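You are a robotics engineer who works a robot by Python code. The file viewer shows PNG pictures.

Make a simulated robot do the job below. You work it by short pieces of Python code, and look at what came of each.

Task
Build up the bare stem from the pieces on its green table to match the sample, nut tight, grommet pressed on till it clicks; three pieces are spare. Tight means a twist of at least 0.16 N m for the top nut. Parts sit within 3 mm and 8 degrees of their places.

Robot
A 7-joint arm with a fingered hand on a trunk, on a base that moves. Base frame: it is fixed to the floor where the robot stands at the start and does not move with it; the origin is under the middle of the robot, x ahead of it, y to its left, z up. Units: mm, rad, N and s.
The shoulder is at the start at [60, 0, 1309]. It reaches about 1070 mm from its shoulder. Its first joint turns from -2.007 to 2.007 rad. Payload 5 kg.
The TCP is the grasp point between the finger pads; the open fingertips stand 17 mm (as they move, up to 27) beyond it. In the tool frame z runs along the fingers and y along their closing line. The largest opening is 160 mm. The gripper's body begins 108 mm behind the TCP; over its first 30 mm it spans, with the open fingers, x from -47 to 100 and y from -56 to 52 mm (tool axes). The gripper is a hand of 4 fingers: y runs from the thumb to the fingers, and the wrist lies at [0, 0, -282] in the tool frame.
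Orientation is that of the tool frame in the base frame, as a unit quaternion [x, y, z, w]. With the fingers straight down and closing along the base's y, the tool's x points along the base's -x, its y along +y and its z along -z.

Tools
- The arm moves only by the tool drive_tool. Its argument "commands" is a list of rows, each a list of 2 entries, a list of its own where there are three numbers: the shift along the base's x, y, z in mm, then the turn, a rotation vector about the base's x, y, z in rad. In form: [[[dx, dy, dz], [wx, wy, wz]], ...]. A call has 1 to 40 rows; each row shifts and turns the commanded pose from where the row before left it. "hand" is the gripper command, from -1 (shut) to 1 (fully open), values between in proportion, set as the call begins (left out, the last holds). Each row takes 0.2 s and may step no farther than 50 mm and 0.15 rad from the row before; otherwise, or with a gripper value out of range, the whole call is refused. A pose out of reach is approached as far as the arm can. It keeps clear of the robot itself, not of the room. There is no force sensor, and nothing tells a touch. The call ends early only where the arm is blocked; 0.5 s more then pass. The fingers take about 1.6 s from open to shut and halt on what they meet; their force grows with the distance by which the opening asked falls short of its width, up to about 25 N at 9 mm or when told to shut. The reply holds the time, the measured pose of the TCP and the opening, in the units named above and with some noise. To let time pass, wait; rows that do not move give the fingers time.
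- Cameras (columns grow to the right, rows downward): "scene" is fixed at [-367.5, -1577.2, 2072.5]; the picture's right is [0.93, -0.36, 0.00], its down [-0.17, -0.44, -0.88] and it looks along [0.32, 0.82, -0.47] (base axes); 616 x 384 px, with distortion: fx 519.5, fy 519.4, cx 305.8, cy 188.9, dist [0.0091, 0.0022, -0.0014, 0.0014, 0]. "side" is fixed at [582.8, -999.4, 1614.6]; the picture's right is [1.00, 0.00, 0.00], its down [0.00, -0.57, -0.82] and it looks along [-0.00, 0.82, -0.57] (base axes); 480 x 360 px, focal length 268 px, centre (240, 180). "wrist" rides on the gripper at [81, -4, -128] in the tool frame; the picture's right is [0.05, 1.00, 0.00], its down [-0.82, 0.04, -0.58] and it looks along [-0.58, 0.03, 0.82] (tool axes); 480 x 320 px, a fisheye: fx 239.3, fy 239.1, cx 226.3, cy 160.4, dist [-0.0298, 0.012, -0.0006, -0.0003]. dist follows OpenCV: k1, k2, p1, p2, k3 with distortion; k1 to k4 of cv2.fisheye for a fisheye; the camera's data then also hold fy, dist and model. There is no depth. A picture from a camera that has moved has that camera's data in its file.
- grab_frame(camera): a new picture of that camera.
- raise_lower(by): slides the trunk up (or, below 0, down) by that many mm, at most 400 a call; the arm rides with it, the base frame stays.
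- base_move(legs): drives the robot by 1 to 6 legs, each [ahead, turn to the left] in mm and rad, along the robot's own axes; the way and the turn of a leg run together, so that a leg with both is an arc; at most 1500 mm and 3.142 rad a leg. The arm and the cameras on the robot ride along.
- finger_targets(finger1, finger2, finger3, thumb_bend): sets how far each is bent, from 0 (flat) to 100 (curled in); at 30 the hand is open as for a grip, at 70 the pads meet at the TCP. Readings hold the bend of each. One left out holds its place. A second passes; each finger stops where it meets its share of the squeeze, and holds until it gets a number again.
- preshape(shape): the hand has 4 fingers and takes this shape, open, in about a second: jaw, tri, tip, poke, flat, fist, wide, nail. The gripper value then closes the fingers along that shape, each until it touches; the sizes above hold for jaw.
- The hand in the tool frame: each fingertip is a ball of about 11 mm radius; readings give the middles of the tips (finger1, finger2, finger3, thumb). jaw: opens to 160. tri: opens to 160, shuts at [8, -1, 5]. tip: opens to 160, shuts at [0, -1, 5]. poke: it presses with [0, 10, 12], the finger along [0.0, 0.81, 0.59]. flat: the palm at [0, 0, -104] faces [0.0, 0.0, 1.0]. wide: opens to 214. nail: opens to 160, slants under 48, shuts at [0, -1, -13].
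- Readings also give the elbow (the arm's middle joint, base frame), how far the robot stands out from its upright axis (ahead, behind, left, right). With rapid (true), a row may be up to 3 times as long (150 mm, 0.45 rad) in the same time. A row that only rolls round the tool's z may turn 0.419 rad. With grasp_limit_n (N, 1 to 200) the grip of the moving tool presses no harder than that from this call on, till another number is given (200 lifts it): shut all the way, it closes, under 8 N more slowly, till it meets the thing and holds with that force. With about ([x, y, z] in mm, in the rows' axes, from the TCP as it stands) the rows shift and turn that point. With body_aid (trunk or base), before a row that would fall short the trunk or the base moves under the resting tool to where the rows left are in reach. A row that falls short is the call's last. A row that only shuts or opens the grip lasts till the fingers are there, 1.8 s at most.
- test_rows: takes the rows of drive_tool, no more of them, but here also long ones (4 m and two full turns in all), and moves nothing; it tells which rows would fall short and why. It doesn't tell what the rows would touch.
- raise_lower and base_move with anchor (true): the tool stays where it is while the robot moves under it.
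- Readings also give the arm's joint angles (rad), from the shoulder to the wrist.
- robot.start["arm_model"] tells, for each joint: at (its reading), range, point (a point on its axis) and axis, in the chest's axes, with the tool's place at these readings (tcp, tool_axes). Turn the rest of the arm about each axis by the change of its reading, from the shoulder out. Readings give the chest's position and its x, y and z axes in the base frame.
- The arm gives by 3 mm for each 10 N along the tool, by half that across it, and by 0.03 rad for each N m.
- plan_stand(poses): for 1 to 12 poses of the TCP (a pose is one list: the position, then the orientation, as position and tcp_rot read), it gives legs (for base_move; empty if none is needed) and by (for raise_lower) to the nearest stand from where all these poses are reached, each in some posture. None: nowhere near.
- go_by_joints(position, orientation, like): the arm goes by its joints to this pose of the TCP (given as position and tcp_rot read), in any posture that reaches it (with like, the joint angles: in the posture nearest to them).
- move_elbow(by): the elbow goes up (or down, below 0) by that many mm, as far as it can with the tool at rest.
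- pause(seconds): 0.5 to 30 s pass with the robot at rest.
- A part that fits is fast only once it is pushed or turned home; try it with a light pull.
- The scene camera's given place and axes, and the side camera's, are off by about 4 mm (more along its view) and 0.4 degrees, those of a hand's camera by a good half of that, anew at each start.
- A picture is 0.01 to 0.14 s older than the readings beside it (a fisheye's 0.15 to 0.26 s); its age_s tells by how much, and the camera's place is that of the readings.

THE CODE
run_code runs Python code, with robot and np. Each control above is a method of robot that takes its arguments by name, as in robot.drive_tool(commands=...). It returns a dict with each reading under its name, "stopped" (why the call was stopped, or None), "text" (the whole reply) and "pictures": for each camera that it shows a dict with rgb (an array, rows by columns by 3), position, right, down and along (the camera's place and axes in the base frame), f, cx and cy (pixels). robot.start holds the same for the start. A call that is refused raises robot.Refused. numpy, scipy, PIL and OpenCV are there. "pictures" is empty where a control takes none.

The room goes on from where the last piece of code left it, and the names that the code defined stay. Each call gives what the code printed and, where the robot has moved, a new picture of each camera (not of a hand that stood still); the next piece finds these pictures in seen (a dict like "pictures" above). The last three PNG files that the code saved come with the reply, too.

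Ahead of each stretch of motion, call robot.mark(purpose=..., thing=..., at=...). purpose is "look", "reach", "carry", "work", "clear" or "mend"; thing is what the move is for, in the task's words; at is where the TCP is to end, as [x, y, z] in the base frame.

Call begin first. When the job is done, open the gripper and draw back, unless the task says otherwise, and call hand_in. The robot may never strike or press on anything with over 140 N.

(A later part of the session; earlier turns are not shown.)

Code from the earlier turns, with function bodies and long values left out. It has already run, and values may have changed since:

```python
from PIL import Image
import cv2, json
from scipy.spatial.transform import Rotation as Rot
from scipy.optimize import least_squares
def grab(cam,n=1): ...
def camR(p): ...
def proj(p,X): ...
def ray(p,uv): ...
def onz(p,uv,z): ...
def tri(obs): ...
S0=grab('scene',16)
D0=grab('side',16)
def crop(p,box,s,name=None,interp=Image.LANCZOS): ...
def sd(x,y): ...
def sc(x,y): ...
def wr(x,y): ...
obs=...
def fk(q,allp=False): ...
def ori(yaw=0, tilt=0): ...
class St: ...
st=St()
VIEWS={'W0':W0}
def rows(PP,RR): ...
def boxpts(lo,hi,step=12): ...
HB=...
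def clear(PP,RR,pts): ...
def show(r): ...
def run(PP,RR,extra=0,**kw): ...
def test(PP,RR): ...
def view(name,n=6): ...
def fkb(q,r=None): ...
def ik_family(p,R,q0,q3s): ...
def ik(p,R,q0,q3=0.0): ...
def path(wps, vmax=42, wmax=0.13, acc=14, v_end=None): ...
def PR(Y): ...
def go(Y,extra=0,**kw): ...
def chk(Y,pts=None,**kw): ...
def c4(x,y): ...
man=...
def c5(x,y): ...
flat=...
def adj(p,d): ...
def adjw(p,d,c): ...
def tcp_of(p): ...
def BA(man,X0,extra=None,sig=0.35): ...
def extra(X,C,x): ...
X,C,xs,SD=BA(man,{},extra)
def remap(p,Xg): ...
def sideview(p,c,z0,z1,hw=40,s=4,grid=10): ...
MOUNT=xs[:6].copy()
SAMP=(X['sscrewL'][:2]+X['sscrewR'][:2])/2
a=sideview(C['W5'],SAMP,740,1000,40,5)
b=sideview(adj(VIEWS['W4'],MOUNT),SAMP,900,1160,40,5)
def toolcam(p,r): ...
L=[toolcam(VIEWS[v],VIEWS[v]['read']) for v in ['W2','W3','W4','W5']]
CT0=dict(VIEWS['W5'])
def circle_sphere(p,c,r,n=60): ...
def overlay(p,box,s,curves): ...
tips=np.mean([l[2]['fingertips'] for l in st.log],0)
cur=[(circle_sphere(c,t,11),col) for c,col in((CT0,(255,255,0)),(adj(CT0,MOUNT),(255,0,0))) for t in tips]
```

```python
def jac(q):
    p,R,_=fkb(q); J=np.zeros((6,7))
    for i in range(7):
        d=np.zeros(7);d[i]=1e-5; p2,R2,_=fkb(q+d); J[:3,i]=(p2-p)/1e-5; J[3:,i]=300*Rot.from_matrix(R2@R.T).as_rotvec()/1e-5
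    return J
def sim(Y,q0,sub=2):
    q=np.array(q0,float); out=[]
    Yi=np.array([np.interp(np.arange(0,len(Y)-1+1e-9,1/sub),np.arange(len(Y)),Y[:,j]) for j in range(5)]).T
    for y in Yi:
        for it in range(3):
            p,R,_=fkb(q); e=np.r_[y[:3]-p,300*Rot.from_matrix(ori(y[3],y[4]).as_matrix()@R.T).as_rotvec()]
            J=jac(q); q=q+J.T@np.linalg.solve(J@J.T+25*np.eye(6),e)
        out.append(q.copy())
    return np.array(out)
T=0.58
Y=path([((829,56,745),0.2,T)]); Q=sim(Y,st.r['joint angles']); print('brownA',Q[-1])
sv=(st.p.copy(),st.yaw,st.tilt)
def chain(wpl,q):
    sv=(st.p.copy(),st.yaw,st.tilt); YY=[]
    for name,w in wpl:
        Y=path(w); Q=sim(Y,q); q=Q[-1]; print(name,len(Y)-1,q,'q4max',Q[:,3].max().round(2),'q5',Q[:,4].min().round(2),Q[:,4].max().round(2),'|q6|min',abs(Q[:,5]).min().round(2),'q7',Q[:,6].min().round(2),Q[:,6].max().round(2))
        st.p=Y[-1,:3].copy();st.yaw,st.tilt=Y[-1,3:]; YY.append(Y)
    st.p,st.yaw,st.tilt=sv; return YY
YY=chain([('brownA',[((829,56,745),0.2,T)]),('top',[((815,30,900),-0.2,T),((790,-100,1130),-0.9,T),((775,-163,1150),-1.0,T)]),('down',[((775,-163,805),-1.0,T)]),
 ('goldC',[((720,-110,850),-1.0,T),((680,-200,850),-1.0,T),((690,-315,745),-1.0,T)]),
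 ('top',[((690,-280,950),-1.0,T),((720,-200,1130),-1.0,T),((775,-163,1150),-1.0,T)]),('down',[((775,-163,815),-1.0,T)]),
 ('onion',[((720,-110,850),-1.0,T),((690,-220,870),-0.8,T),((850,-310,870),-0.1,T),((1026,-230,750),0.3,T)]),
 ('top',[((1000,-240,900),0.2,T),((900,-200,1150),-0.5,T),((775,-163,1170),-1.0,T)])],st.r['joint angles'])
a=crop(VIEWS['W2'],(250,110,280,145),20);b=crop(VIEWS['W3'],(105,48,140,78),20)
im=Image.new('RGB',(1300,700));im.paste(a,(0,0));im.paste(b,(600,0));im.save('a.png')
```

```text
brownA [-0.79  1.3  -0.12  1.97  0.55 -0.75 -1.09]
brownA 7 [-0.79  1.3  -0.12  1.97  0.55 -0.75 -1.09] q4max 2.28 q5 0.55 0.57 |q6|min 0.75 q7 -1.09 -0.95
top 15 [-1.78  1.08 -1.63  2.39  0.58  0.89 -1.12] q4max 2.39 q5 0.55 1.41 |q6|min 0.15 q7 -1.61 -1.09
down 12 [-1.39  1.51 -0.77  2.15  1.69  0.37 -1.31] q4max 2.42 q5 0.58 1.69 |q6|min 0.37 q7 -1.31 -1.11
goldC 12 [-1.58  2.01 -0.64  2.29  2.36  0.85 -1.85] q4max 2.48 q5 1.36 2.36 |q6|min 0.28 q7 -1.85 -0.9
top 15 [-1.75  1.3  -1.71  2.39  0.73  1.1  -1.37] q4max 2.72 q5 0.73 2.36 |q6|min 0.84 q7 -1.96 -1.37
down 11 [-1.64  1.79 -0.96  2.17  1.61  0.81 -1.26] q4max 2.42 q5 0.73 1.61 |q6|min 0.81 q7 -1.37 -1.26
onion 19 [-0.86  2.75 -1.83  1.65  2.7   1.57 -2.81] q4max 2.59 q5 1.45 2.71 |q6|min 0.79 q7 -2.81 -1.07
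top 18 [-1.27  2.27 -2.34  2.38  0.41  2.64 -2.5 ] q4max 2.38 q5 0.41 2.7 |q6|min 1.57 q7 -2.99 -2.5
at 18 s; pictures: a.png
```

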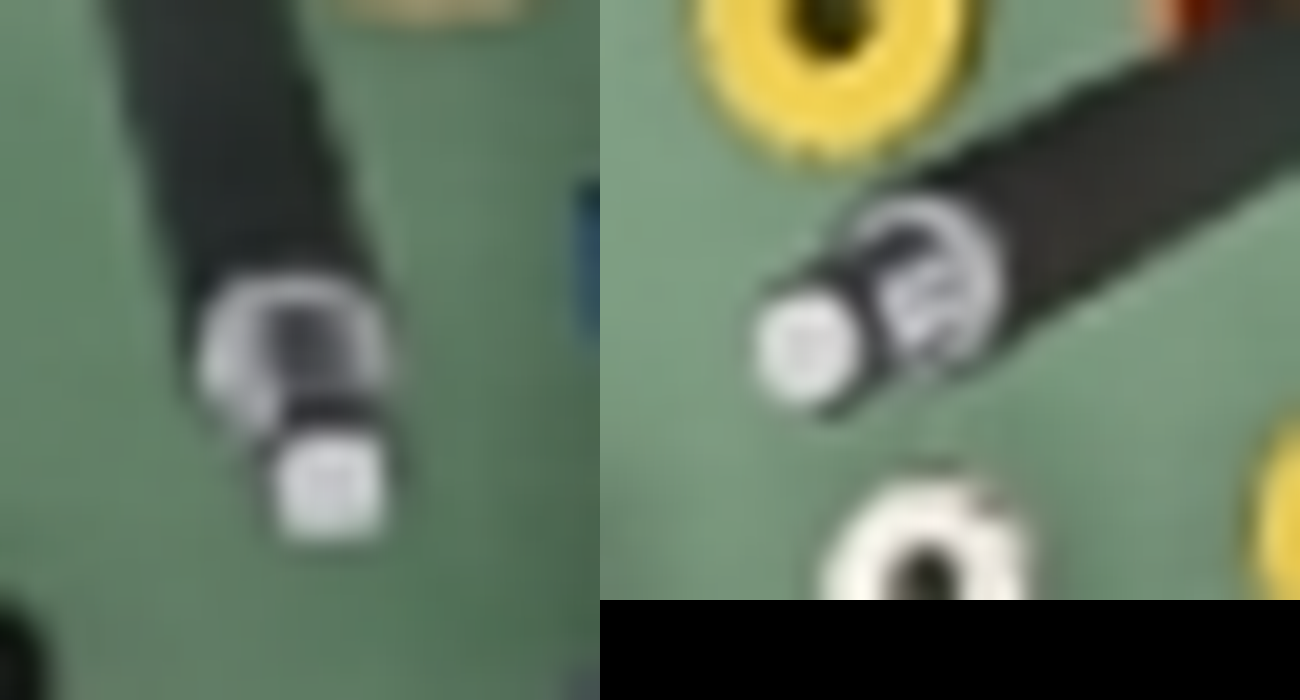

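```python
def wrap(a): return (a+np.pi)%(2*np.pi)-np.pi
def ikb(p,yaw,tilt,q3=0):
    q,c=ik(np.array(p,float),ori(yaw,tilt),[-np.arctan2(p[1]+214,p[0]-392),0.6,0,2.0,0.3,0.6,-1.8],q3); q=wrap(q)
    q2=q.copy(); q2[4]=wrap(q[4]+np.pi);q2[5]=-q[5];q2[6]=wrap(q[6]+np.pi)
    if q[5]<0:q,q2=q2,q
    return q,q2[4:],round(c,1)
def tcp_for(c,yaw,tilt,zt=14): return np.array(c,float)-ori(yaw,tilt).apply([0,0,zt])
for nm,c,yaws in [('top',(779,-170,1140),(-1,1.2)),('mid',(779,-170,1000),(-1,1.2)),('low',(779,-170,800),(-1,1.2)),('goldC',(695,-321,733),(-1,0.8,1.2)),('goldB',(829,-349,733),(-0.3,0.3,1.2)),('onion',(1034,-229,737),(0.3,1.0)),('redB',(649,-120,733),(-1,)),('vase',(688,-228,750),(-1.1,1.2)),('bell',(736,-394,742),(0,1.0))]:
    for yaw in yaws: print(nm,yaw,*ikb(tcp_for(c,yaw,T),yaw,T))
for n in (2,3,4,6):
    Yc=np.vstack([y[1:] for y in YY[:n]]); Yc=np.vstack([YY[0][:1],Yc]); k=int(np.ceil(len(Yc)/39)); test(*PR(np.vstack([Yc[::k],Yc[-1:]])))
```

```text
top -1 [-0.5   0.14  0.    2.39 -1.11  0.94  0.4 ] [ 2.03 -0.94 -2.74] 0.0
top 1.2 [0.36 0.13 0.   2.41 0.64 0.92 2.26] [-2.5  -0.92 -0.88] 0.0
mid -1 [-0.5   0.53  0.    2.4  -1.1   0.7   1.38] [ 2.04 -0.7  -1.76] 0.0
mid 1.2 [0.36 0.52 0.   2.42 1.14 0.7  1.76] [-2.   -0.7  -1.39] 0.0
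low -1 [-0.5   1.12  0.    2.16 -1.63  0.69  2.  ] [ 1.51 -0.69 -1.14] 0.0
low 1.2 [0.36 1.12 0.   2.17 1.67 0.7  1.12] [-1.47 -0.7  -2.02] 0.0
goldC -1 [-0.09  1.4   0.    2.29 -2.18  1.09  2.49] [ 0.96 -1.09 -0.65] 0.0
goldC 0.8 [0.91 1.33 0.   2.15 1.77 0.73 0.8 ] [-1.37 -0.73 -2.35] 0.0
goldC 1.2 [0.86 1.3  0.   2.01 1.55 0.61 1.42] [-1.59 -0.61 -1.72] 0.0
goldB -0.3 [ 0.34  1.32  0.    2.15 -2.86  1.06  1.86] [ 0.29 -1.06 -1.28] 0.0
goldB 0.3 [0.62 1.3  0.   2.06 2.69 0.86 1.54] [-0.45 -0.86 -1.6 ] 0.0
goldB 1.2 [0.69 1.32 0.   1.69 0.93 0.73 1.59] [-2.21 -0.73 -1.55] 0.0
onion 0.3 [0.17 1.32 0.   1.64 2.69 0.5  1.87] [-0.45 -0.5  -1.27] 0.0
onion 1.0 [0.31 1.41 0.   1.34 1.09 0.67 2.12] [-2.05 -0.67 -1.02] 0.0
redB -1 [-0.89  1.33  0.    2.17 -1.61  0.64  2.4 ] [ 1.53 -0.64 -0.74] 0.0
vase -1.1 [-0.49  1.31  0.    2.26 -1.89  0.79  2.49] [ 1.26 -0.79 -0.66] 0.0
vase 1.2 [0.65 1.28 0.   2.2  2.03 0.68 1.13] [-1.11 -0.68 -2.01] 0.0
bell 0 [0.82 1.33 0.   2.24 2.94 1.09 1.49] [-0.21 -1.09 -1.65] 0.0
bell 1.0 [0.93 1.28 0.   1.9  1.13 0.66 1.34] [-2.01 -0.66 -1.8 ] 0.0
23 rows: every row is in reach
35 rows: every row is in reach
24 rows: every row is in reach
37 rows: would fall short: row 26, 27, 28, 29, 30, 31 (row 26: joint 4 at its end (1 is at the shoulder); short by 54.0 mm and 0.0 rad; another posture of the arm reaches the last pose; with body_aid the robot looks for a place from which the rows are in reach)
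at 18 s; pictures: scene, wrist, side
```

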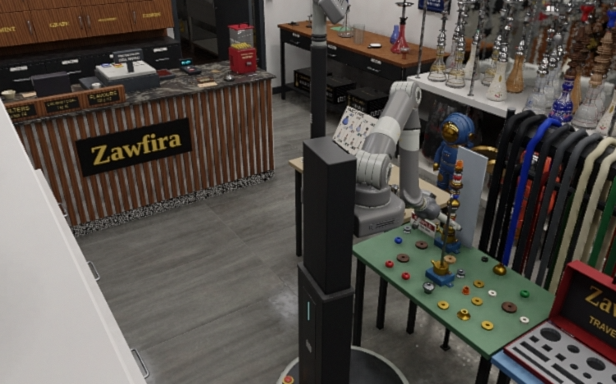

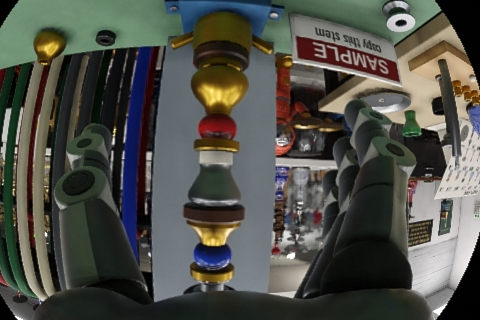

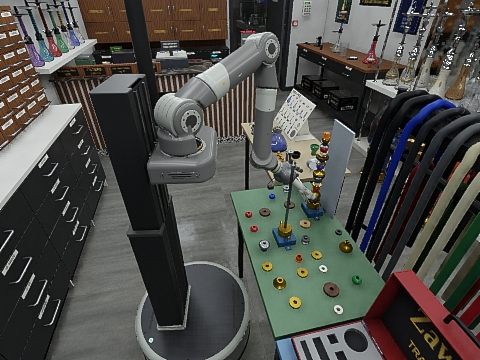

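```python
robot.mark(purpose="reach",thing="first wooden disc",at=[830,56,745])
r=robot.preshape(shape='tip'); st.r=r; print(r['fingertips'],r['bend'],r['grip_width'])
def hv(w): return float(np.clip(w/80-1,-1,1))
OFF=np.array([-1.9,-0.1,0.0])   # reading minus my tally of the command
st.p=st.p+OFF
g=tcp_for([836,58,733],0.15,T); pre=g+np.array([-12,-2,42])
Y=path([(pre,0.15,T)])
if chk(Y):
    r=go(Y,hand=hv(74)); print(r['fingertips'],r['bend'])
    p=view('A1'); crop(p,(0,0,480,320),2.5,'a.png')
```

```text
[[29.8, 122.9, -13.1], [-0.4, 90.7, 6.6], [-30.2, 122.5, -13.8], [-0.2, -93.1, 4.2]] [2.0, 30.0, 2.0, 26.0] 159.9
{'stem': 52, 'hub': 61, 'samp': 54, 'board': 100, 'sign': 49, 'table': 27}
6 rows: every row is in reach
t 21.0 pos [816.9, 56.5, 786.0] err [ 0.5  1.6 -0.7] roterr [-4. -0.  3.] w 78.9 stop None q [-0.836, 1.196, -0.127, 2.07, 0.621, -0.719, -1.101] trunk [-918.0, 72.0]
[[30.3, 122.0, -12.7], [0.0, 46.2, 6.3], [-30.0, 120.7, -12.0], [0.7, -55.3, 3.9]] [3.0, 52.0, 3.0, 49.0]
at 21 s; pictures: scene, wrist, side, a.png
```

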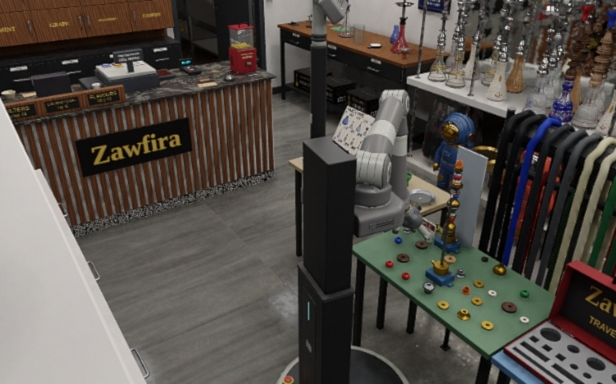

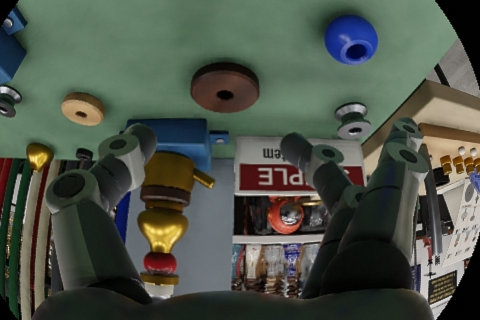

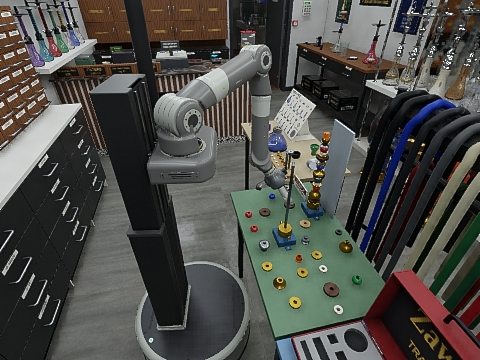

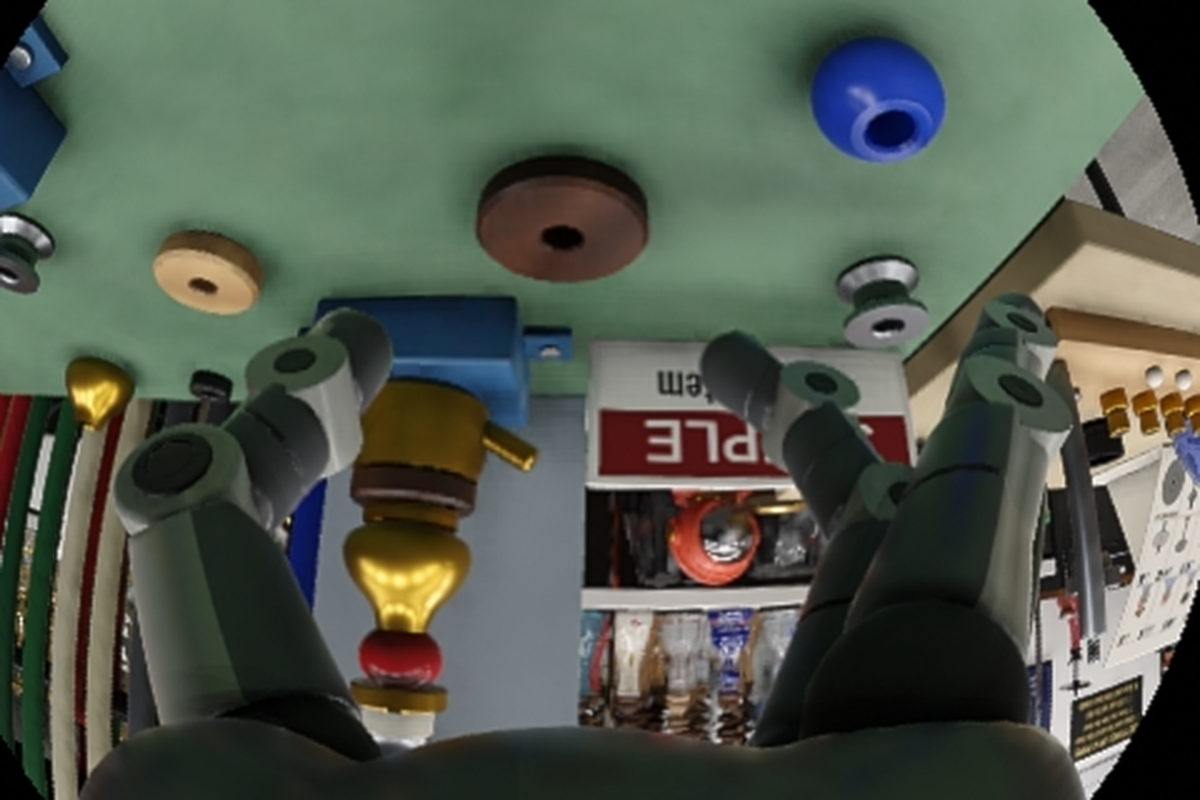

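```python
def topview(p,c,hw=35,s=6):
    u=(np.arange(int(2*hw*s))+.5)/s-hw
    G=np.array(c,float)+u[None,:,None]*np.array([0,-1.,0])+u[:,None,None]*np.array([-1.,0,0])
    return np.ascontiguousarray(remap(p,G))
def sample(p,uv):
    im=p['rgbf']; uv=uv.astype(np.float32); return cv2.remap(im,uv[...,0],uv[...,1],cv2.INTER_CUBIC)
def fitcirc(p,c,r0,sr=2.5,ang=(0,2*np.pi),n=48,fixr=False,its=3,ax=None):
    # circle in the plane through c (normal z or given axes), found as the strongest colour edge
    c=np.array(c,float); r=r0; t=np.linspace(*ang,n,endpoint=False); e1,e2=(np.array([1.,0,0]),np.array([0,1.,0])) if ax is None else ax
    for it in range(its):
        d=np.linspace(-sr,sr,41); U=np.cos(t)[:,None]*e1+np.sin(t)[:,None]*e2
        G=c+U[:,None,:]*(r+d)[None,:,None]; uv=proj(p,G.reshape(-1,3)).reshape(n,41,2)
        I=sample(p,uv); g=np.linalg.norm(np.gradient(I,axis=1),axis=2); 
        gm=g.max(1,keepdims=True); w=np.clip(g-0.6*gm,0,None); off=(w*d).sum(1)/np.maximum(w.sum(1),1e-6)
        pxmm=np.linalg.norm(uv[:,-1]-uv[:,0],axis=1)/(2*sr); wt=pxmm*np.minimum(gm[:,0]/np.median(gm),1)
        A=np.c_[np.cos(t),np.sin(t),np.zeros(n) if fixr else np.ones(n)]
        s=least_squares(lambda x:np.r_[(A@x-off)*wt,1e-3*x],np.zeros(3),loss='soft_l1',f_scale=0.2).x
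        c=c+s[0]*e1+s[1]*e2; r+=s[2]; sr=max(sr*0.7,1.5)
    return c,r,float(np.sqrt(np.mean(((A@s-off)*pxmm)**2)))
def circ(p,c,r,n=50):
    t=np.linspace(0,2*np.pi,n); return proj(p,np.array(c)+r*np.c_[np.cos(t),np.sin(t),0*t])
man['A1']={k:np.array(v)/2.5-.5 for k,v in dict(brownA=(563,237),blue=(891,128),spoolA=(888,326),tan=(203,286),sscrewL=(549,351),screwL=(22,57)).items()}
p=adj(VIEWS['A1'],MOUNT)
for k in ['brownA','spoolA','tan','blue']:
    c0=onz(p,man['A1'][k],X[k][2])[0]; c,r_,e=fitcirc(p,c0,6.8); print(k,X[k],c0,c,r_,e); man['A1'][k]=proj(p,c)[0]
X,C,xs,SD=BA(man,X,extra); MOUNT=xs[:6].copy()
for k in ['brownA','tip','blue','goldC']: print(k,X[k].round(1),SD[k].round(1))
tips=np.array(st.r['fingertips'])
cur=[(circle_sphere(c,t,11),col) for c,col in((CT0,(255,255,0)),(adj(CT0,MOUNT),(255,0,0))) for t in tips]
Image.fromarray(overlay(VIEWS['A1'],(100,100,440,190),4,cur)).save('b.png')
Image.fromarray(np.hstack([topview(C['A1'],X[k],35,6) for k in ['brownA','blue','spoolA']])).save('a.png')
```

```text
brownA [836.19  57.78 732.69] [839.33  58.52 732.69] [839.87  58.59 732.69] 6.841631163327577 0.3539652379618842
spoolA [836.87 185.47 742.67] [842.07 190.62 742.67] [841.76 190.91 742.67] 6.390239480709846 0.4480740358803913
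tan [889.58 -83.17 733.35] [893.31 -86.07 733.35] [893.51 -85.94 733.35] 6.6004602218748065 0.30636257346423423
blue [751.99 120.61 741.46] [755.25 125.37 741.46] [756.26 125.87 741.46] 7.224741280841127 0.46928695266828513
mount [1.24 0.8  2.81] [ 9.64 -1.11  1.17] sd [2.29 1.64 1.43] [2.36 1.83 2.1 ]
W2 rms 0.19; W3 rms 0.16; W0 rms 0.19; W1 rms 0.27; W5 rms 0.35; D0 rms 0.11; S0 rms 0.17; A1 rms 0.24; 
brownA [835.3  58.  733.8] [1.8 2.4 1.7]
tip [ 778.4 -170.1 1115.2] [1.6 2.3 1.8]
blue [751.7 120.8 744.5] [1.7 2.5 1.9]
goldC [ 694.6 -319.9  729.5] [1.9 2.4 1.8]
at 21 s; pictures: b.png, a.png
```

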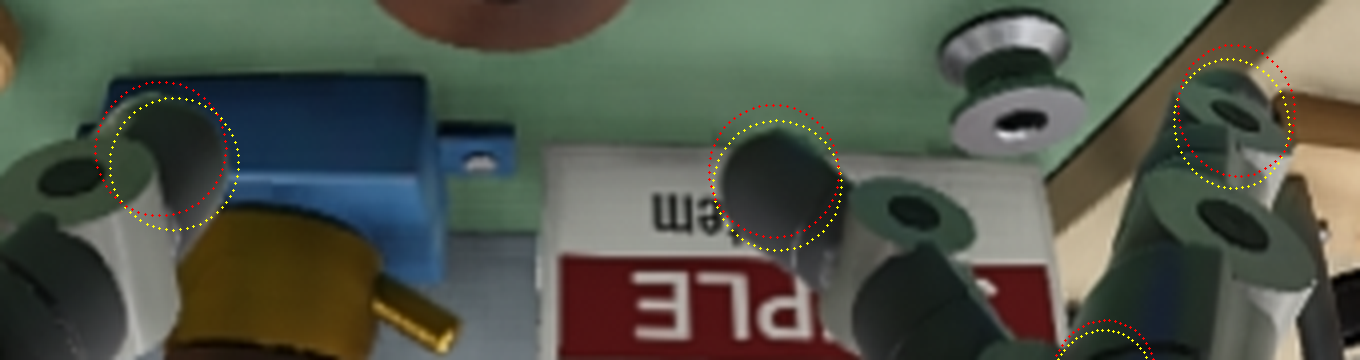

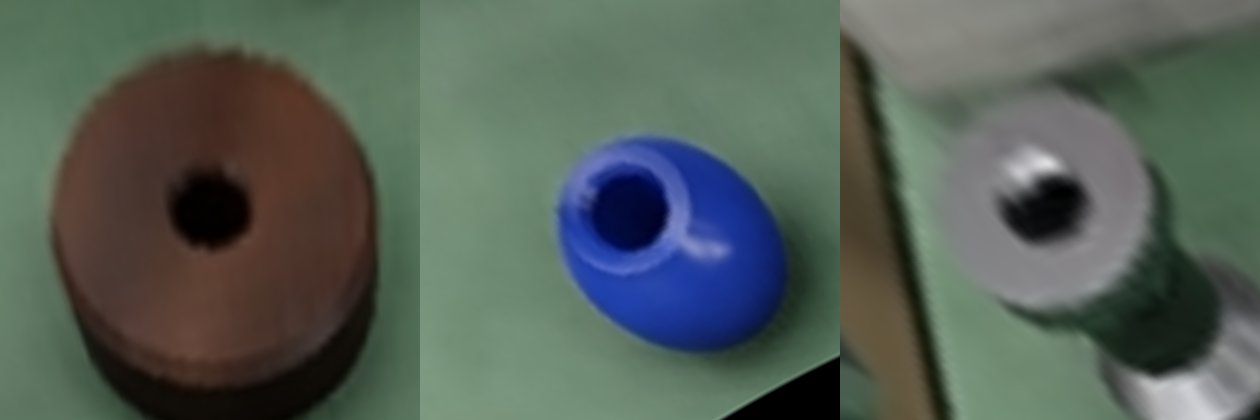

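```python
pn=grab('wrist',8); pr=st.r['pictures'].get('wrist')
print('now',pn['position'],pn['along'],'A1',VIEWS['A1']['position'],VIEWS['A1']['along'],'reply',None if pr is None else (pr['position'],pr['along']))
def shift(a,b,box):
    A=cv2.cvtColor(np.float32(a),cv2.COLOR_RGB2GRAY)[box[1]:box[3],box[0]:box[2]];B=cv2.cvtColor(np.float32(b),cv2.COLOR_RGB2GRAY)[box[1]:box[3],box[0]:box[2]]
    w=np.eye(2,3,dtype=np.float32); _,w=cv2.findTransformECC(A,B,w,cv2.MOTION_TRANSLATION,(3,100,1e-6),None,1); return w[:,2]
for box in [(180,50,270,120),(320,10,385,70),(275,128,320,170)]:
    print(box,shift(VIEWS['A1']['rgbf'],pn['rgbf'],box), None if pr is None else shift(pr['rgb'],pn['rgbf'],box))
```

```text
now [680.8  31.2 850.2] [ 0.91  0.17 -0.37] A1 [680.8  31.2 850.2] [ 0.91  0.17 -0.37] reply None
(180, 50, 270, 120) [-0.  0.] None
(320, 10, 385, 70) [0. 0.] None
(275, 128, 320, 170) [-0. -0.] None
at 21 s; pictures: none, as the robot has not moved
```

```python
r=robot.pause(seconds=0.5); show(r); print(r['fingertips'])
pn=grab('wrist',8); print(pn['position'],pn['along'])
for box in [(180,50,270,120),(320,10,385,70),(275,128,320,170),(100,120,160,175)]:
    print(box,shift(VIEWS['A1']['rgbf'],pn['rgbf'],box))
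```

```text
t 21.5 pos [817.0, 56.4, 786.1] err [ 0.6  1.5 -0.6] roterr [-6.  2.  3.] w 71.7 stop None q [-0.834, 1.196, -0.127, 2.072, 0.621, -0.719, -1.101] trunk [-918.0, 72.0]
[[30.3, 122.0, -12.7], [0.4, 45.3, 6.4], [-30.0, 120.7, -12.0], [-0.4, -49.6, 3.5]]
[680.8  31.1 850.3] [ 0.91  0.17 -0.37]
(180, 50, 270, 120) [ 0.21 -0.34]
(320, 10, 385, 70) [ 0.12 -0.58]
(275, 128, 320, 170) [-10.    -1.01]
(100, 120, 160, 175) [7.04 0.73]
at 21 s; pictures: scene, wrist, side
```

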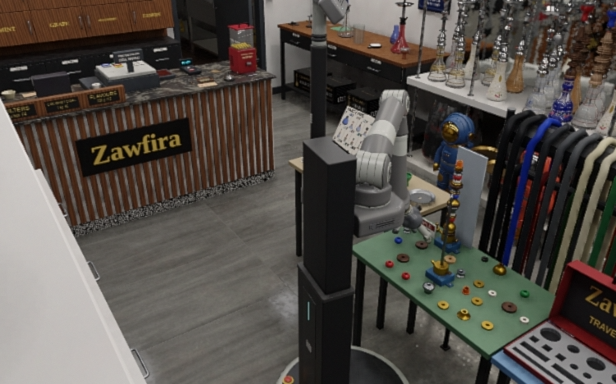

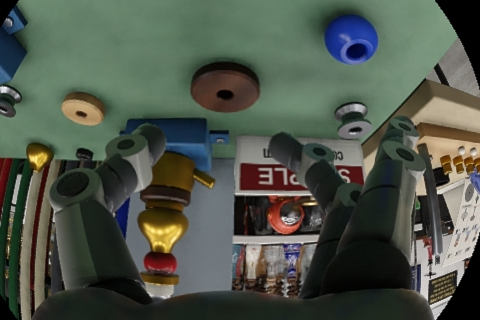

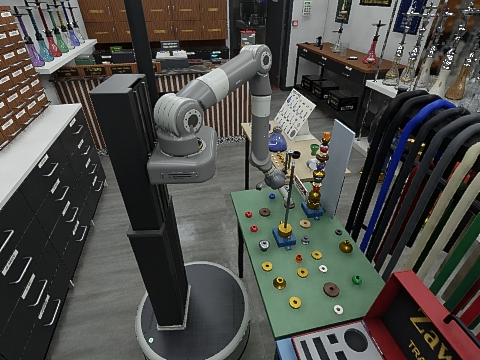

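```python
st.r=r; view('A1',8)
man['A1']={k:v+np.array([0.18,-0.42]) for k,v in man['A1'].items()}
def settle():
    r=robot.pause(seconds=0.5); st.r=r; return r
def BA(man,X0,extra=None,sig=0.35,quiet=False):
    names=sorted({k for v in man.values() for k in v}); names=[k for k in names if sum(k in v for v in man.values())>=2]
    vs=list(man); wv=[v for v in vs if v[0]!='D' and v[0]!='S']; nb=18+6*len(wv)
    pri=np.concatenate([np.r_[[0.5]*3,[0.0015]*3] if v[0]=='W' else np.r_[[0.25]*3,[0.001]*3] for v in wv])
    tc={v:tcp_of(VIEWS[v]) for v in wv}
    def unpack(x):
        X={k:x[nb+3*i:][:3] for i,k in enumerate(names)}
        C={v:adj(adjw(VIEWS[v],x[18+6*i:][:6],tc[v]),x[:6]) for i,v in enumerate(wv)}
        for v in vs:
            if v[0]=='D': C[v]=adj(VIEWS[v],x[6:12])
            if v[0]=='S': C[v]=adj(VIEWS[v],x[12:18])
        return X,C
    def f(x):
        X,C=unpack(x); r=[]
        for v in vs:
            ks=[k for k in man[v] if k in X]
            r.append(((proj(C[v],[X[k] for k in ks])-np.array([man[v][k] for k in ks]))/sig).ravel())
        r.append(x[:6]/np.r_[[2.4]*3,[0.005]*3]); r.append(x[6:18]/np.tile(np.r_[4,4,8,[0.008]*3],2))
        r.append(x[18:nb]/pri)
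        if extra: r.append(np.array(extra(X,C,x)))
        return np.concatenate(r)
    x0=np.r_[np.zeros(nb),np.concatenate([X0[k] if k in X0 else tri([(VIEWS[v],man[v][k]) for v in vs if k in man[v]])[0] for k in names])]
    s=least_squares(f,x0,x_scale='jac',loss='soft_l1',f_scale=2,max_nfev=30); X,C=unpack(s.x)
    cov=np.linalg.inv(s.jac.T@s.jac); sd_=np.sqrt(np.diag(cov))
    print('mount',s.x[:3],s.x[3:6]*1000,'sd',sd_[:3],sd_[3:6]*1000); 
    for v in vs:
        ks=[k for k in man[v] if k in X]; e=proj(C[v],[X[k] for k in ks])-np.array([man[v][k] for k in ks]); print(v,np.sqrt((e**2).mean()).round(2),end='; ')
    print()
    return X,C,s.x,{k:sd_[nb+3*i:][:3] for i,k in enumerate(names)}
X,C,xs,SD=BA(man,X,extra); MOUNT=xs[:6].copy()
for k in ['brownA','tip','blue','goldC','screwL']: print(k,X[k].round(1),SD[k].round(1))
print('pose corr',xs[18:18+36].reshape(-1,6)*np.r_[1,1,1,1e3,1e3,1e3])
L=[toolcam(VIEWS[v],VIEWS[v]['read']) for v in ['W2','W3','W4','W5','A1']]
CT0['position']=np.mean([l[0] for l in L],0); CT0['right'],CT0['down'],CT0['along']=np.mean([l[1] for l in L],0); print(CT0['position'])
tips=np.array(st.r['fingertips'])
cur=[(circle_sphere(c,t,11),col) for c,col in((CT0,(255,255,0)),(adj(CT0,MOUNT),(255,0,0))) for t in tips]
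Image.fromarray(np.vstack([overlay(VIEWS['A1'],(110,110,190,185),8,cur),overlay(VIEWS['A1'],(255,115,335,190),8,cur)])).save('b.png')
```

```text
mount [1.63 0.24 2.54] [10.29 -1.32  2.16] sd [2.35 1.53 1.44] [2.05 1.5  1.77]
W2 0.21; W3 0.18; W0 0.19; W1 0.29; W5 0.46; D0 0.11; S0 0.16; A1 0.26; 
brownA [834.6  58.3 734.2] [1.8 2.4 1.6]
tip [ 777.8 -169.7 1115.6] [1.5 2.4 1.8]
blue [751.  121.1 745.2] [1.6 2.5 1.8]
goldC [ 694.1 -319.5  729.8] [1.8 2.5 1.7]
screwL [ 765.5 -113.4  728.9] [1.6 2.4 1.6]
pose corr [[  0.75   0.06   0.22  -0.4   -2.54   4.94]
 [ -0.4   -0.26   0.13  -1.57   1.07 -21.63]
 [  0.21   0.48   0.17   1.91  -1.78   2.42]
 [ -0.43  -0.36  -0.33  -1.24   2.2  -10.09]
 [ -0.11   0.42   1.75   1.52   0.26   0.93]
 [ -0.    -0.07  -0.3   -0.72  -0.12   0.69]]
[  80.58   -4.03 -128.11]
at 21 s; pictures: b.png
```

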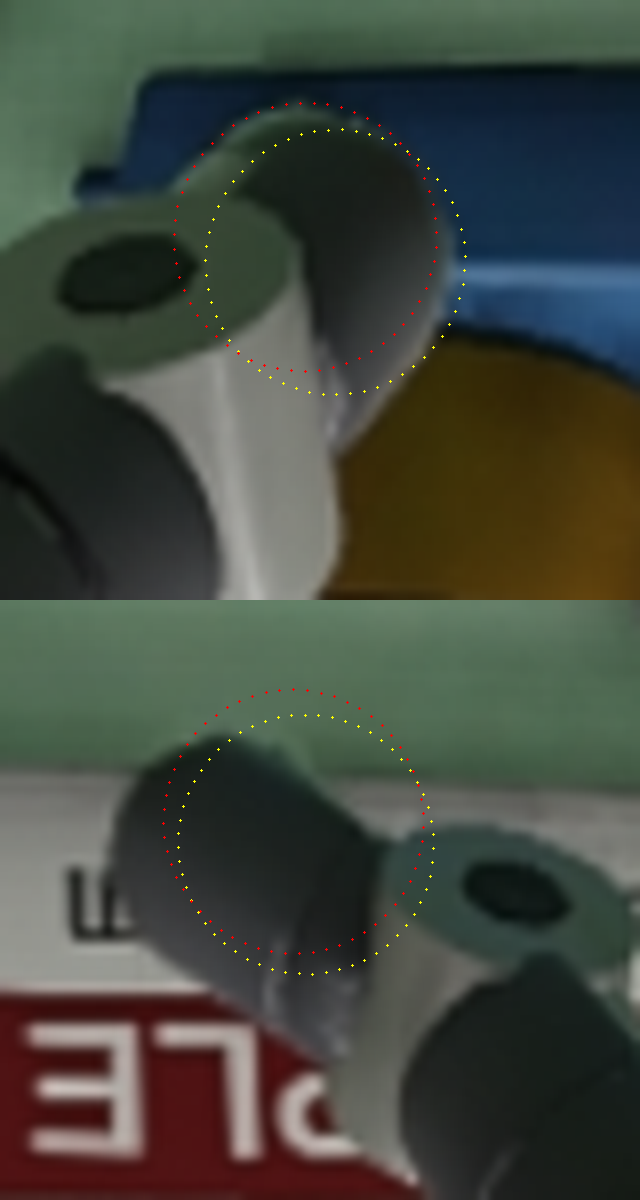

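```python
r=settle(); show(r); print(r['fingertips'],r['bend'])
pn=grab('wrist',8)
for box in [(180,50,270,120),(320,10,385,70),(268,128,320,170),(100,120,165,175)]:
    print(box,shift(VIEWS['A1']['rgbf'],pn['rgbf'],box))
view('A1',8)
tips=np.array(st.r['fingertips'])
cur=[(circle_sphere(c,t,11),col) for c,col in((CT0,(255,255,0)),(adj(CT0,MOUNT),(255,0,0))) for t in tips]
im=dict(VIEWS['A1']); im['rgb']=(255*(im['rgbf']/255)**0.55).astype(np.uint8)
Image.fromarray(overlay(im,(90,100,370,230),5,cur)).save('b.png')
```

```text
t 22.0 pos [817.0, 56.5, 786.1] err [ 0.6  1.6 -0.6] roterr [-6. -0.  3.] w 74.0 stop None q [-0.834, 1.194, -0.127, 2.072, 0.621, -0.719, -1.101] trunk [-918.0, 72.0]
[[30.2, 125.4, -15.1], [0.1, 47.8, 6.3], [-30.0, 122.7, -12.2], [-0.4, -49.6, 3.5]] [1.0, 52.0, 2.0, 51.0]
(180, 50, 270, 120) [-0.02 -0.19]
(320, 10, 385, 70) [ 0.06 -0.16]
(268, 128, 320, 170) [ 8.27 -0.03]
(100, 120, 165, 175) [ 1.29 -0.08]
at 22 s; pictures: scene, wrist, side, b.png
```

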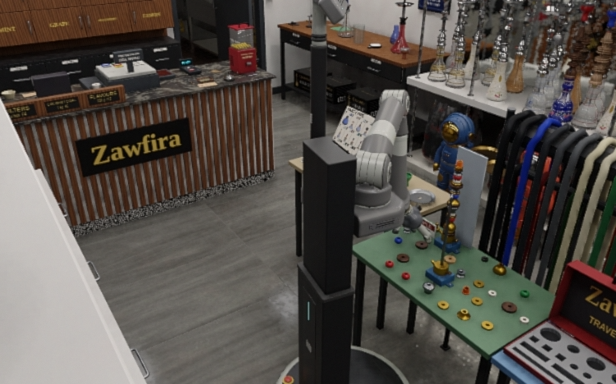

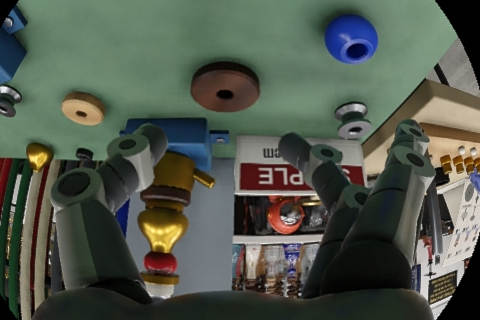

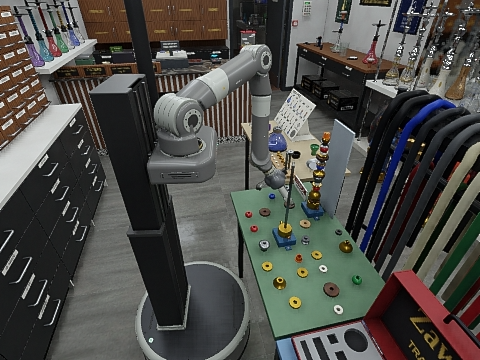

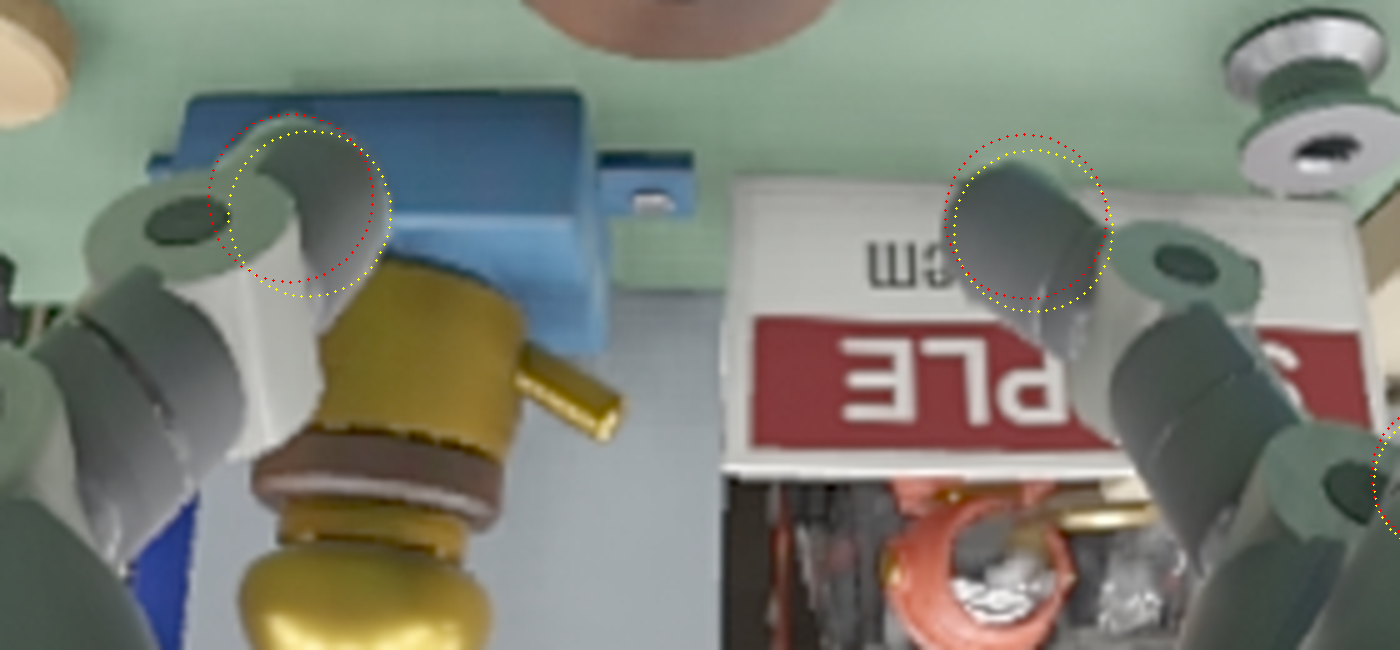

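```python
import inspect
PRI={'W0':np.r_[[0.3]*3,[0.001]*3],'W1':np.r_[2,2,0.3,0.001,0.001,0.02],'W2':np.r_[1,1.5,0.5,0.002,0.002,0.004],'W3':np.r_[1,1,0.5,0.002,0.002,0.03],'W5':np.r_[0.5,0.5,2.5,0.002,0.003,0.002]}
def BA(man,X0,extra=None,sig=0.3,quiet=False):
    names=sorted({k for v in man.values() for k in v}); names=[k for k in names if sum(k in v for v in man.values())>=2]
    vs=list(man); wv=[v for v in vs if v not in('D0','S0')]; nb=18+6*len(wv)
    pri=np.concatenate([PRI.get(v,np.r_[[0.25]*3,[0.001]*3]) for v in wv])
    tc={v:tcp_of(VIEWS[v]) for v in wv}
    def unpack(x):
        X={k:x[nb+3*i:][:3] for i,k in enumerate(names)}
        C={v:adj(adjw(VIEWS[v],x[18+6*i:][:6],tc[v]),x[:6]) for i,v in enumerate(wv)}
        C['D0']=adj(VIEWS['D0'],x[6:12]); C['S0']=adj(VIEWS['S0'],x[12:18])
        return X,C
    def f(x):
        X,C=unpack(x); r=[]
        for v in vs:
            ks=[k for k in man[v] if k in X]
            if ks: r.append(((proj(C[v],[X[k] for k in ks])-np.array([man[v][k] for k in ks]))/sig).ravel())
        r.append(x[:6]/np.r_[[2.4]*3,[0.005]*3]); r.append(x[6:18]/np.tile(np.r_[4,4,8,[0.008]*3],2))
        r.append(x[18:nb]/pri)
        if extra: r.append(np.array(extra(X,C,x)))
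        return np.concatenate(r)
    x0=np.r_[np.zeros(nb),np.concatenate([X0[k] if k in X0 else tri([(VIEWS[v],man[v][k]) for v in vs if k in man[v]])[0] for k in names])]
    s=least_squares(f,x0,x_scale='jac',loss='soft_l1',f_scale=2,max_nfev=25); X,C=unpack(s.x)
    cov=np.linalg.inv(s.jac.T@s.jac); sd_=np.sqrt(np.diag(cov))
    print('mount',s.x[:3],s.x[3:6]*1000,'sd',sd_[:3],sd_[3:6]*1000); 
    for v in vs:
        ks=[k for k in man[v] if k in X]
        if ks: e=proj(C[v],[X[k] for k in ks])-np.array([man[v][k] for k in ks]); print(v,np.sqrt((e**2).mean()).round(2),end='; ')
    print()
    return X,C,s.x,{k:sd_[nb+3*i:][:3] for i,k in enumerate(names)}
man['A1']={k:v+np.array([0.0,-0.18]) for k,v in man['A1'].items()}
X,C,xs,SD=BA(man,X,extra); MOUNT=xs[:6].copy()
for k in ['brownA','tip','blue','goldC','screwL','whiteA','spoolA']: print(k,X[k].round(1),SD[k].round(1))
p=C['A1']; c=X['brownA']
im=dict(p); im['rgb']=(255*(im['rgbf']/255)**0.55).astype(np.uint8)
Image.fromarray(overlay(im,(180,50,270,120),12,[(circ(p,c,6.5),(255,255,0)),(circ(p,c,26.5,90),(255,255,0)),(circ(p,c-[0,0,1.5],28,90),(0,255,255)),(circ(p,c-[0,0,10.5],28,90),(255,0,0))])).save('a.png')
```

```text
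mount [ 1.43 -0.23 -1.27] [ 8.81 -1.85  4.57] sd [2.3  1.52 1.49] [1.77 1.25 1.56]
W2 0.16; W3 0.15; W0 0.2; W1 0.21; W5 0.21; D0 0.09; S0 0.16; A1 0.19; 
brownA [831.6  57.6 734.7] [1.7 2.3 1.6]
tip [ 774.5 -170.5 1118.2] [1.5 2.4 2. ]
blue [747.9 121.  745.3] [1.6 2.4 1.8]
goldC [ 689.8 -321.   730.8] [1.8 2.4 1.7]
screwL [ 762.1 -114.7  729.7] [1.6 2.4 1.6]
whiteA [ 907.  -334.3  733.6] [1.9 2.5 1.8]
spoolA [832.6 186.5 744. ] [1.6 2.4 1.7]
at 22 s; pictures: a.png
```

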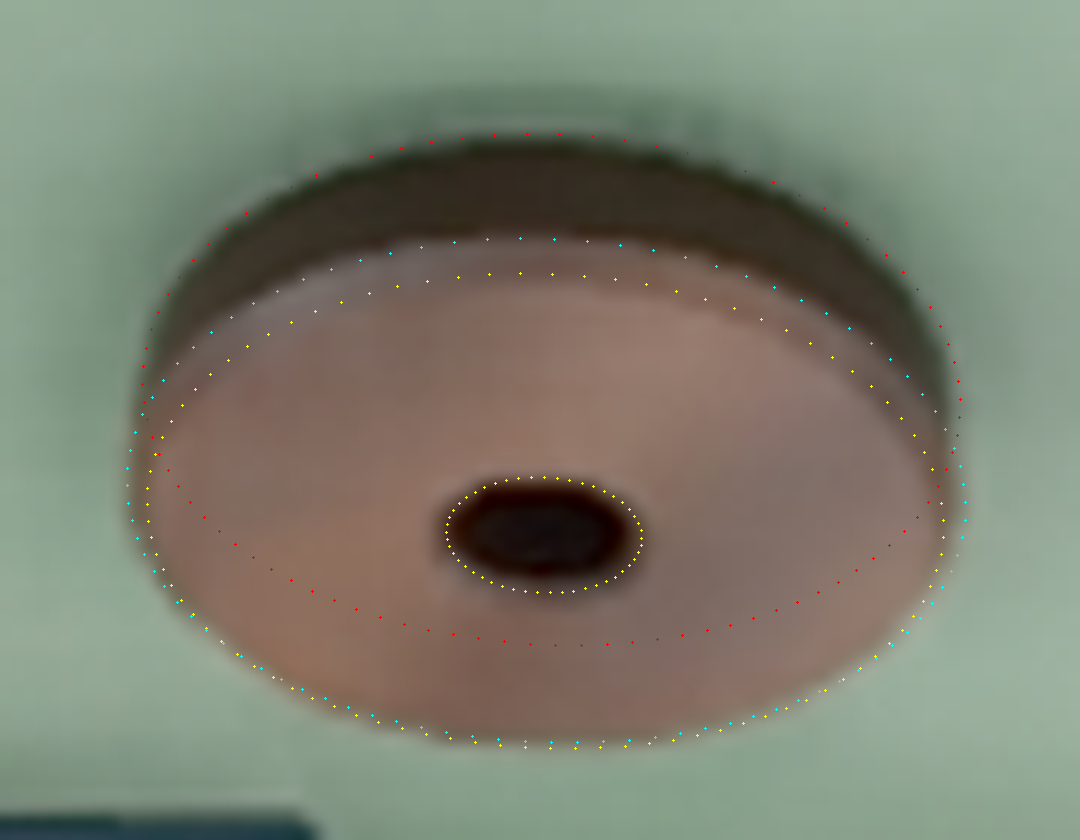

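```python
ZT=722.3; STEM=np.array([776.,-170.3]); STOP=1117.; SAMP=np.array([939.,15.5])
GP=np.array([0,-0.9,5.0])
def tcp_for(c,yaw,tilt,gp=GP): return np.array(c,float)-ori(yaw,tilt).apply(gp)
def perr(): return np.array(st.r['position'])-st.p
def HT(w):  # finger points of the tip shape at opening w
    def seg(a,b,r=11):
        a=np.array(a,float);b=np.array(b,float); c=a+np.linspace(0,1,max(2,int(np.linalg.norm(b-a)/10)))[:,None]*(b-a)
        o=np.array([[i,j,k] for i in(-1,0,1) for j in(-1,0,1) for k in(-1,0,1) if (i,j,k)!=(0,0,0)],float); o*=r/np.linalg.norm(o,axis=1)[:,None]
        return (c[:,None]+o).reshape(-1,3)
    h=w/2+11
    return np.vstack([HB,seg([0,h,6],[0,h+22,-25]),seg([0,h+22,-25],[0,50,-100],14),seg([0,-h,4],[0,-h-25,-35]),seg([0,-h-25,-35],[0,-45,-105],15),seg([30,124,-14],[30,48,-104],12),seg([-30,124,-14],[-30,48,-104],12)])
g=tcp_for([833,58,734.6],0.15,T)-perr()
Y=path([(g,0.15,T)],acc=10,v_end=6)
print(clear(*PR(Y),HT(74)),len(Y))
robot.mark(purpose="reach",thing="first wooden disc",at=g.round().tolist())
r=go(Y,extra=1); print(r['fingertips']); p=view('A2',8)
im=dict(p); im['rgb']=(255*(im['rgbf']/255)**0.6).astype(np.uint8); pc=adj(p,MOUNT); c=X['brownA']
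Image.fromarray(overlay(im,(110,100,350,220),5,[(circ(pc,c,6.5),(255,255,0)),(circ(pc,c-[0,0,1.5],28,90),(0,255,255))])).save('a.png')
```

```text
{'stem': 134, 'hub': 86, 'samp': 60, 'board': 154, 'sign': 53, 'table': 1} 7
t 23.9 pos [827.4, 60.0, 749.0] err [-2.2  3.2  9.6] roterr [33. -2. 12.] w 72.4 stop None q [-0.766, 1.3, -0.093, 1.972, 0.571, -0.766, -1.075] trunk [-918.0, 72.0]
[[30.2, 125.4, -15.1], [0.4, 44.6, 4.9], [-30.0, 122.7, -12.2], [-0.4, -49.6, 3.5]]
at 24 s; pictures: scene, wrist, side, a.png
```

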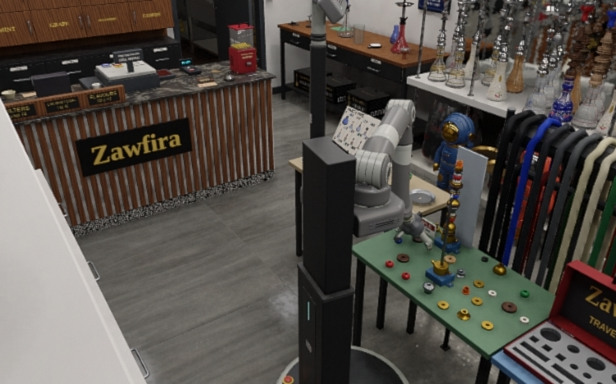

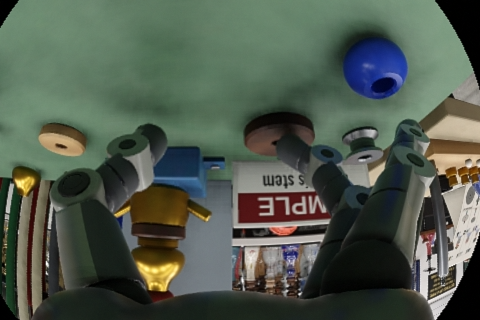

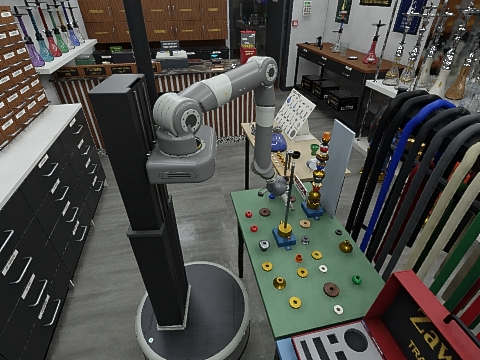

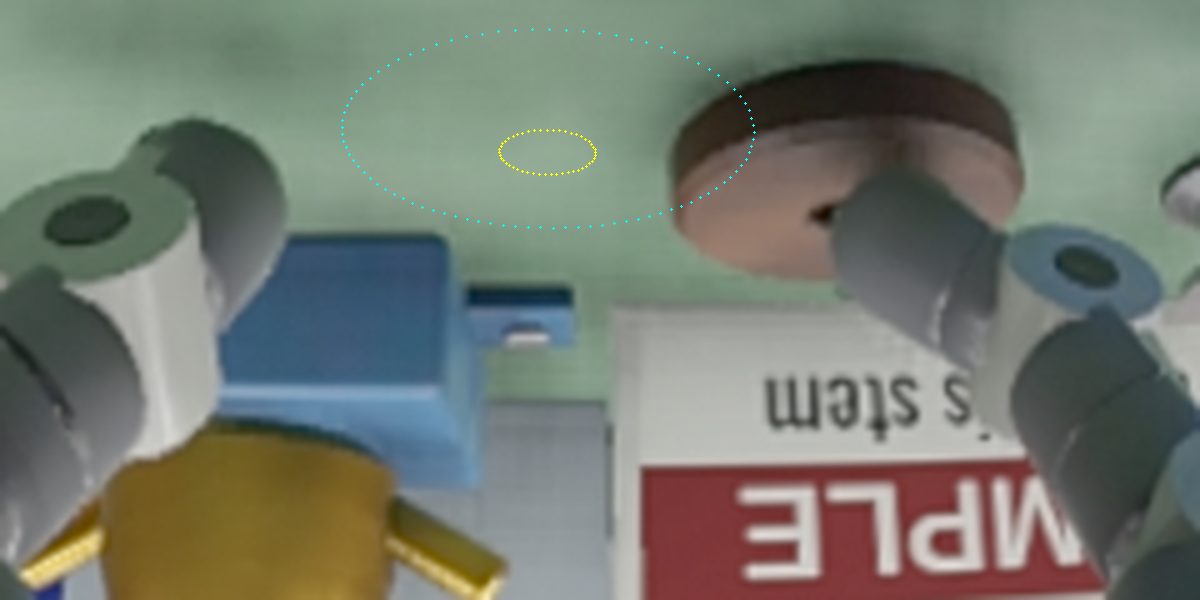

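```python
c0=onz(pc,np.array([110+850/5-.5,100+207/5-.5]),734.5)[0]; print('rough',c0)
tgt=st.p+np.array([0,0,32.])
Y=path([(st.p+[0,0,20],0.15,T),(tcp_for([c0[0],c0[1],734.6],0.15,T)+[-5,0,28],0.15,T)],acc=12)
print(clear(*PR(Y),HT(74)),len(Y))
robot.mark(purpose="mend",thing="first wooden disc",at=Y[-1,:3].round().tolist())
r=go(Y,extra=2); p=view('A3',8); pc=adj(p,MOUNT)
def gam(p,g=0.6):
    im=dict(p); im['rgb']=(255*(np.clip(p['rgbf'],0,255)/255)**g).astype(np.uint8); return im
Image.fromarray(overlay(gam(p),(0,0,480,220),2.5,[(circ(pc,c0,6.5),(255,255,0)),(circ(pc,c0-[0,0,1.5],28,90),(0,255,255))]+[(circ(pc,X[k],6.5),(255,0,0)) for k in ('blue','spoolA','tan')])).save('a.png')
```

```text
rough [838.73 105.27 734.5 ]
{'stem': 139, 'hub': 90, 'samp': 59, 'board': 148, 'sign': 40, 'table': 1} 6
t 25.4 pos [831.8, 105.2, 766.8] err [ 0.9 -0.5  0. ] roterr [-4. -0.  3.] w 74.1 stop None q [-0.916, 1.258, -0.152, 1.908, 0.703, -0.588, -1.182] trunk [-918.0, 72.0]
at 25 s; pictures: scene, wrist, side, a.png
```

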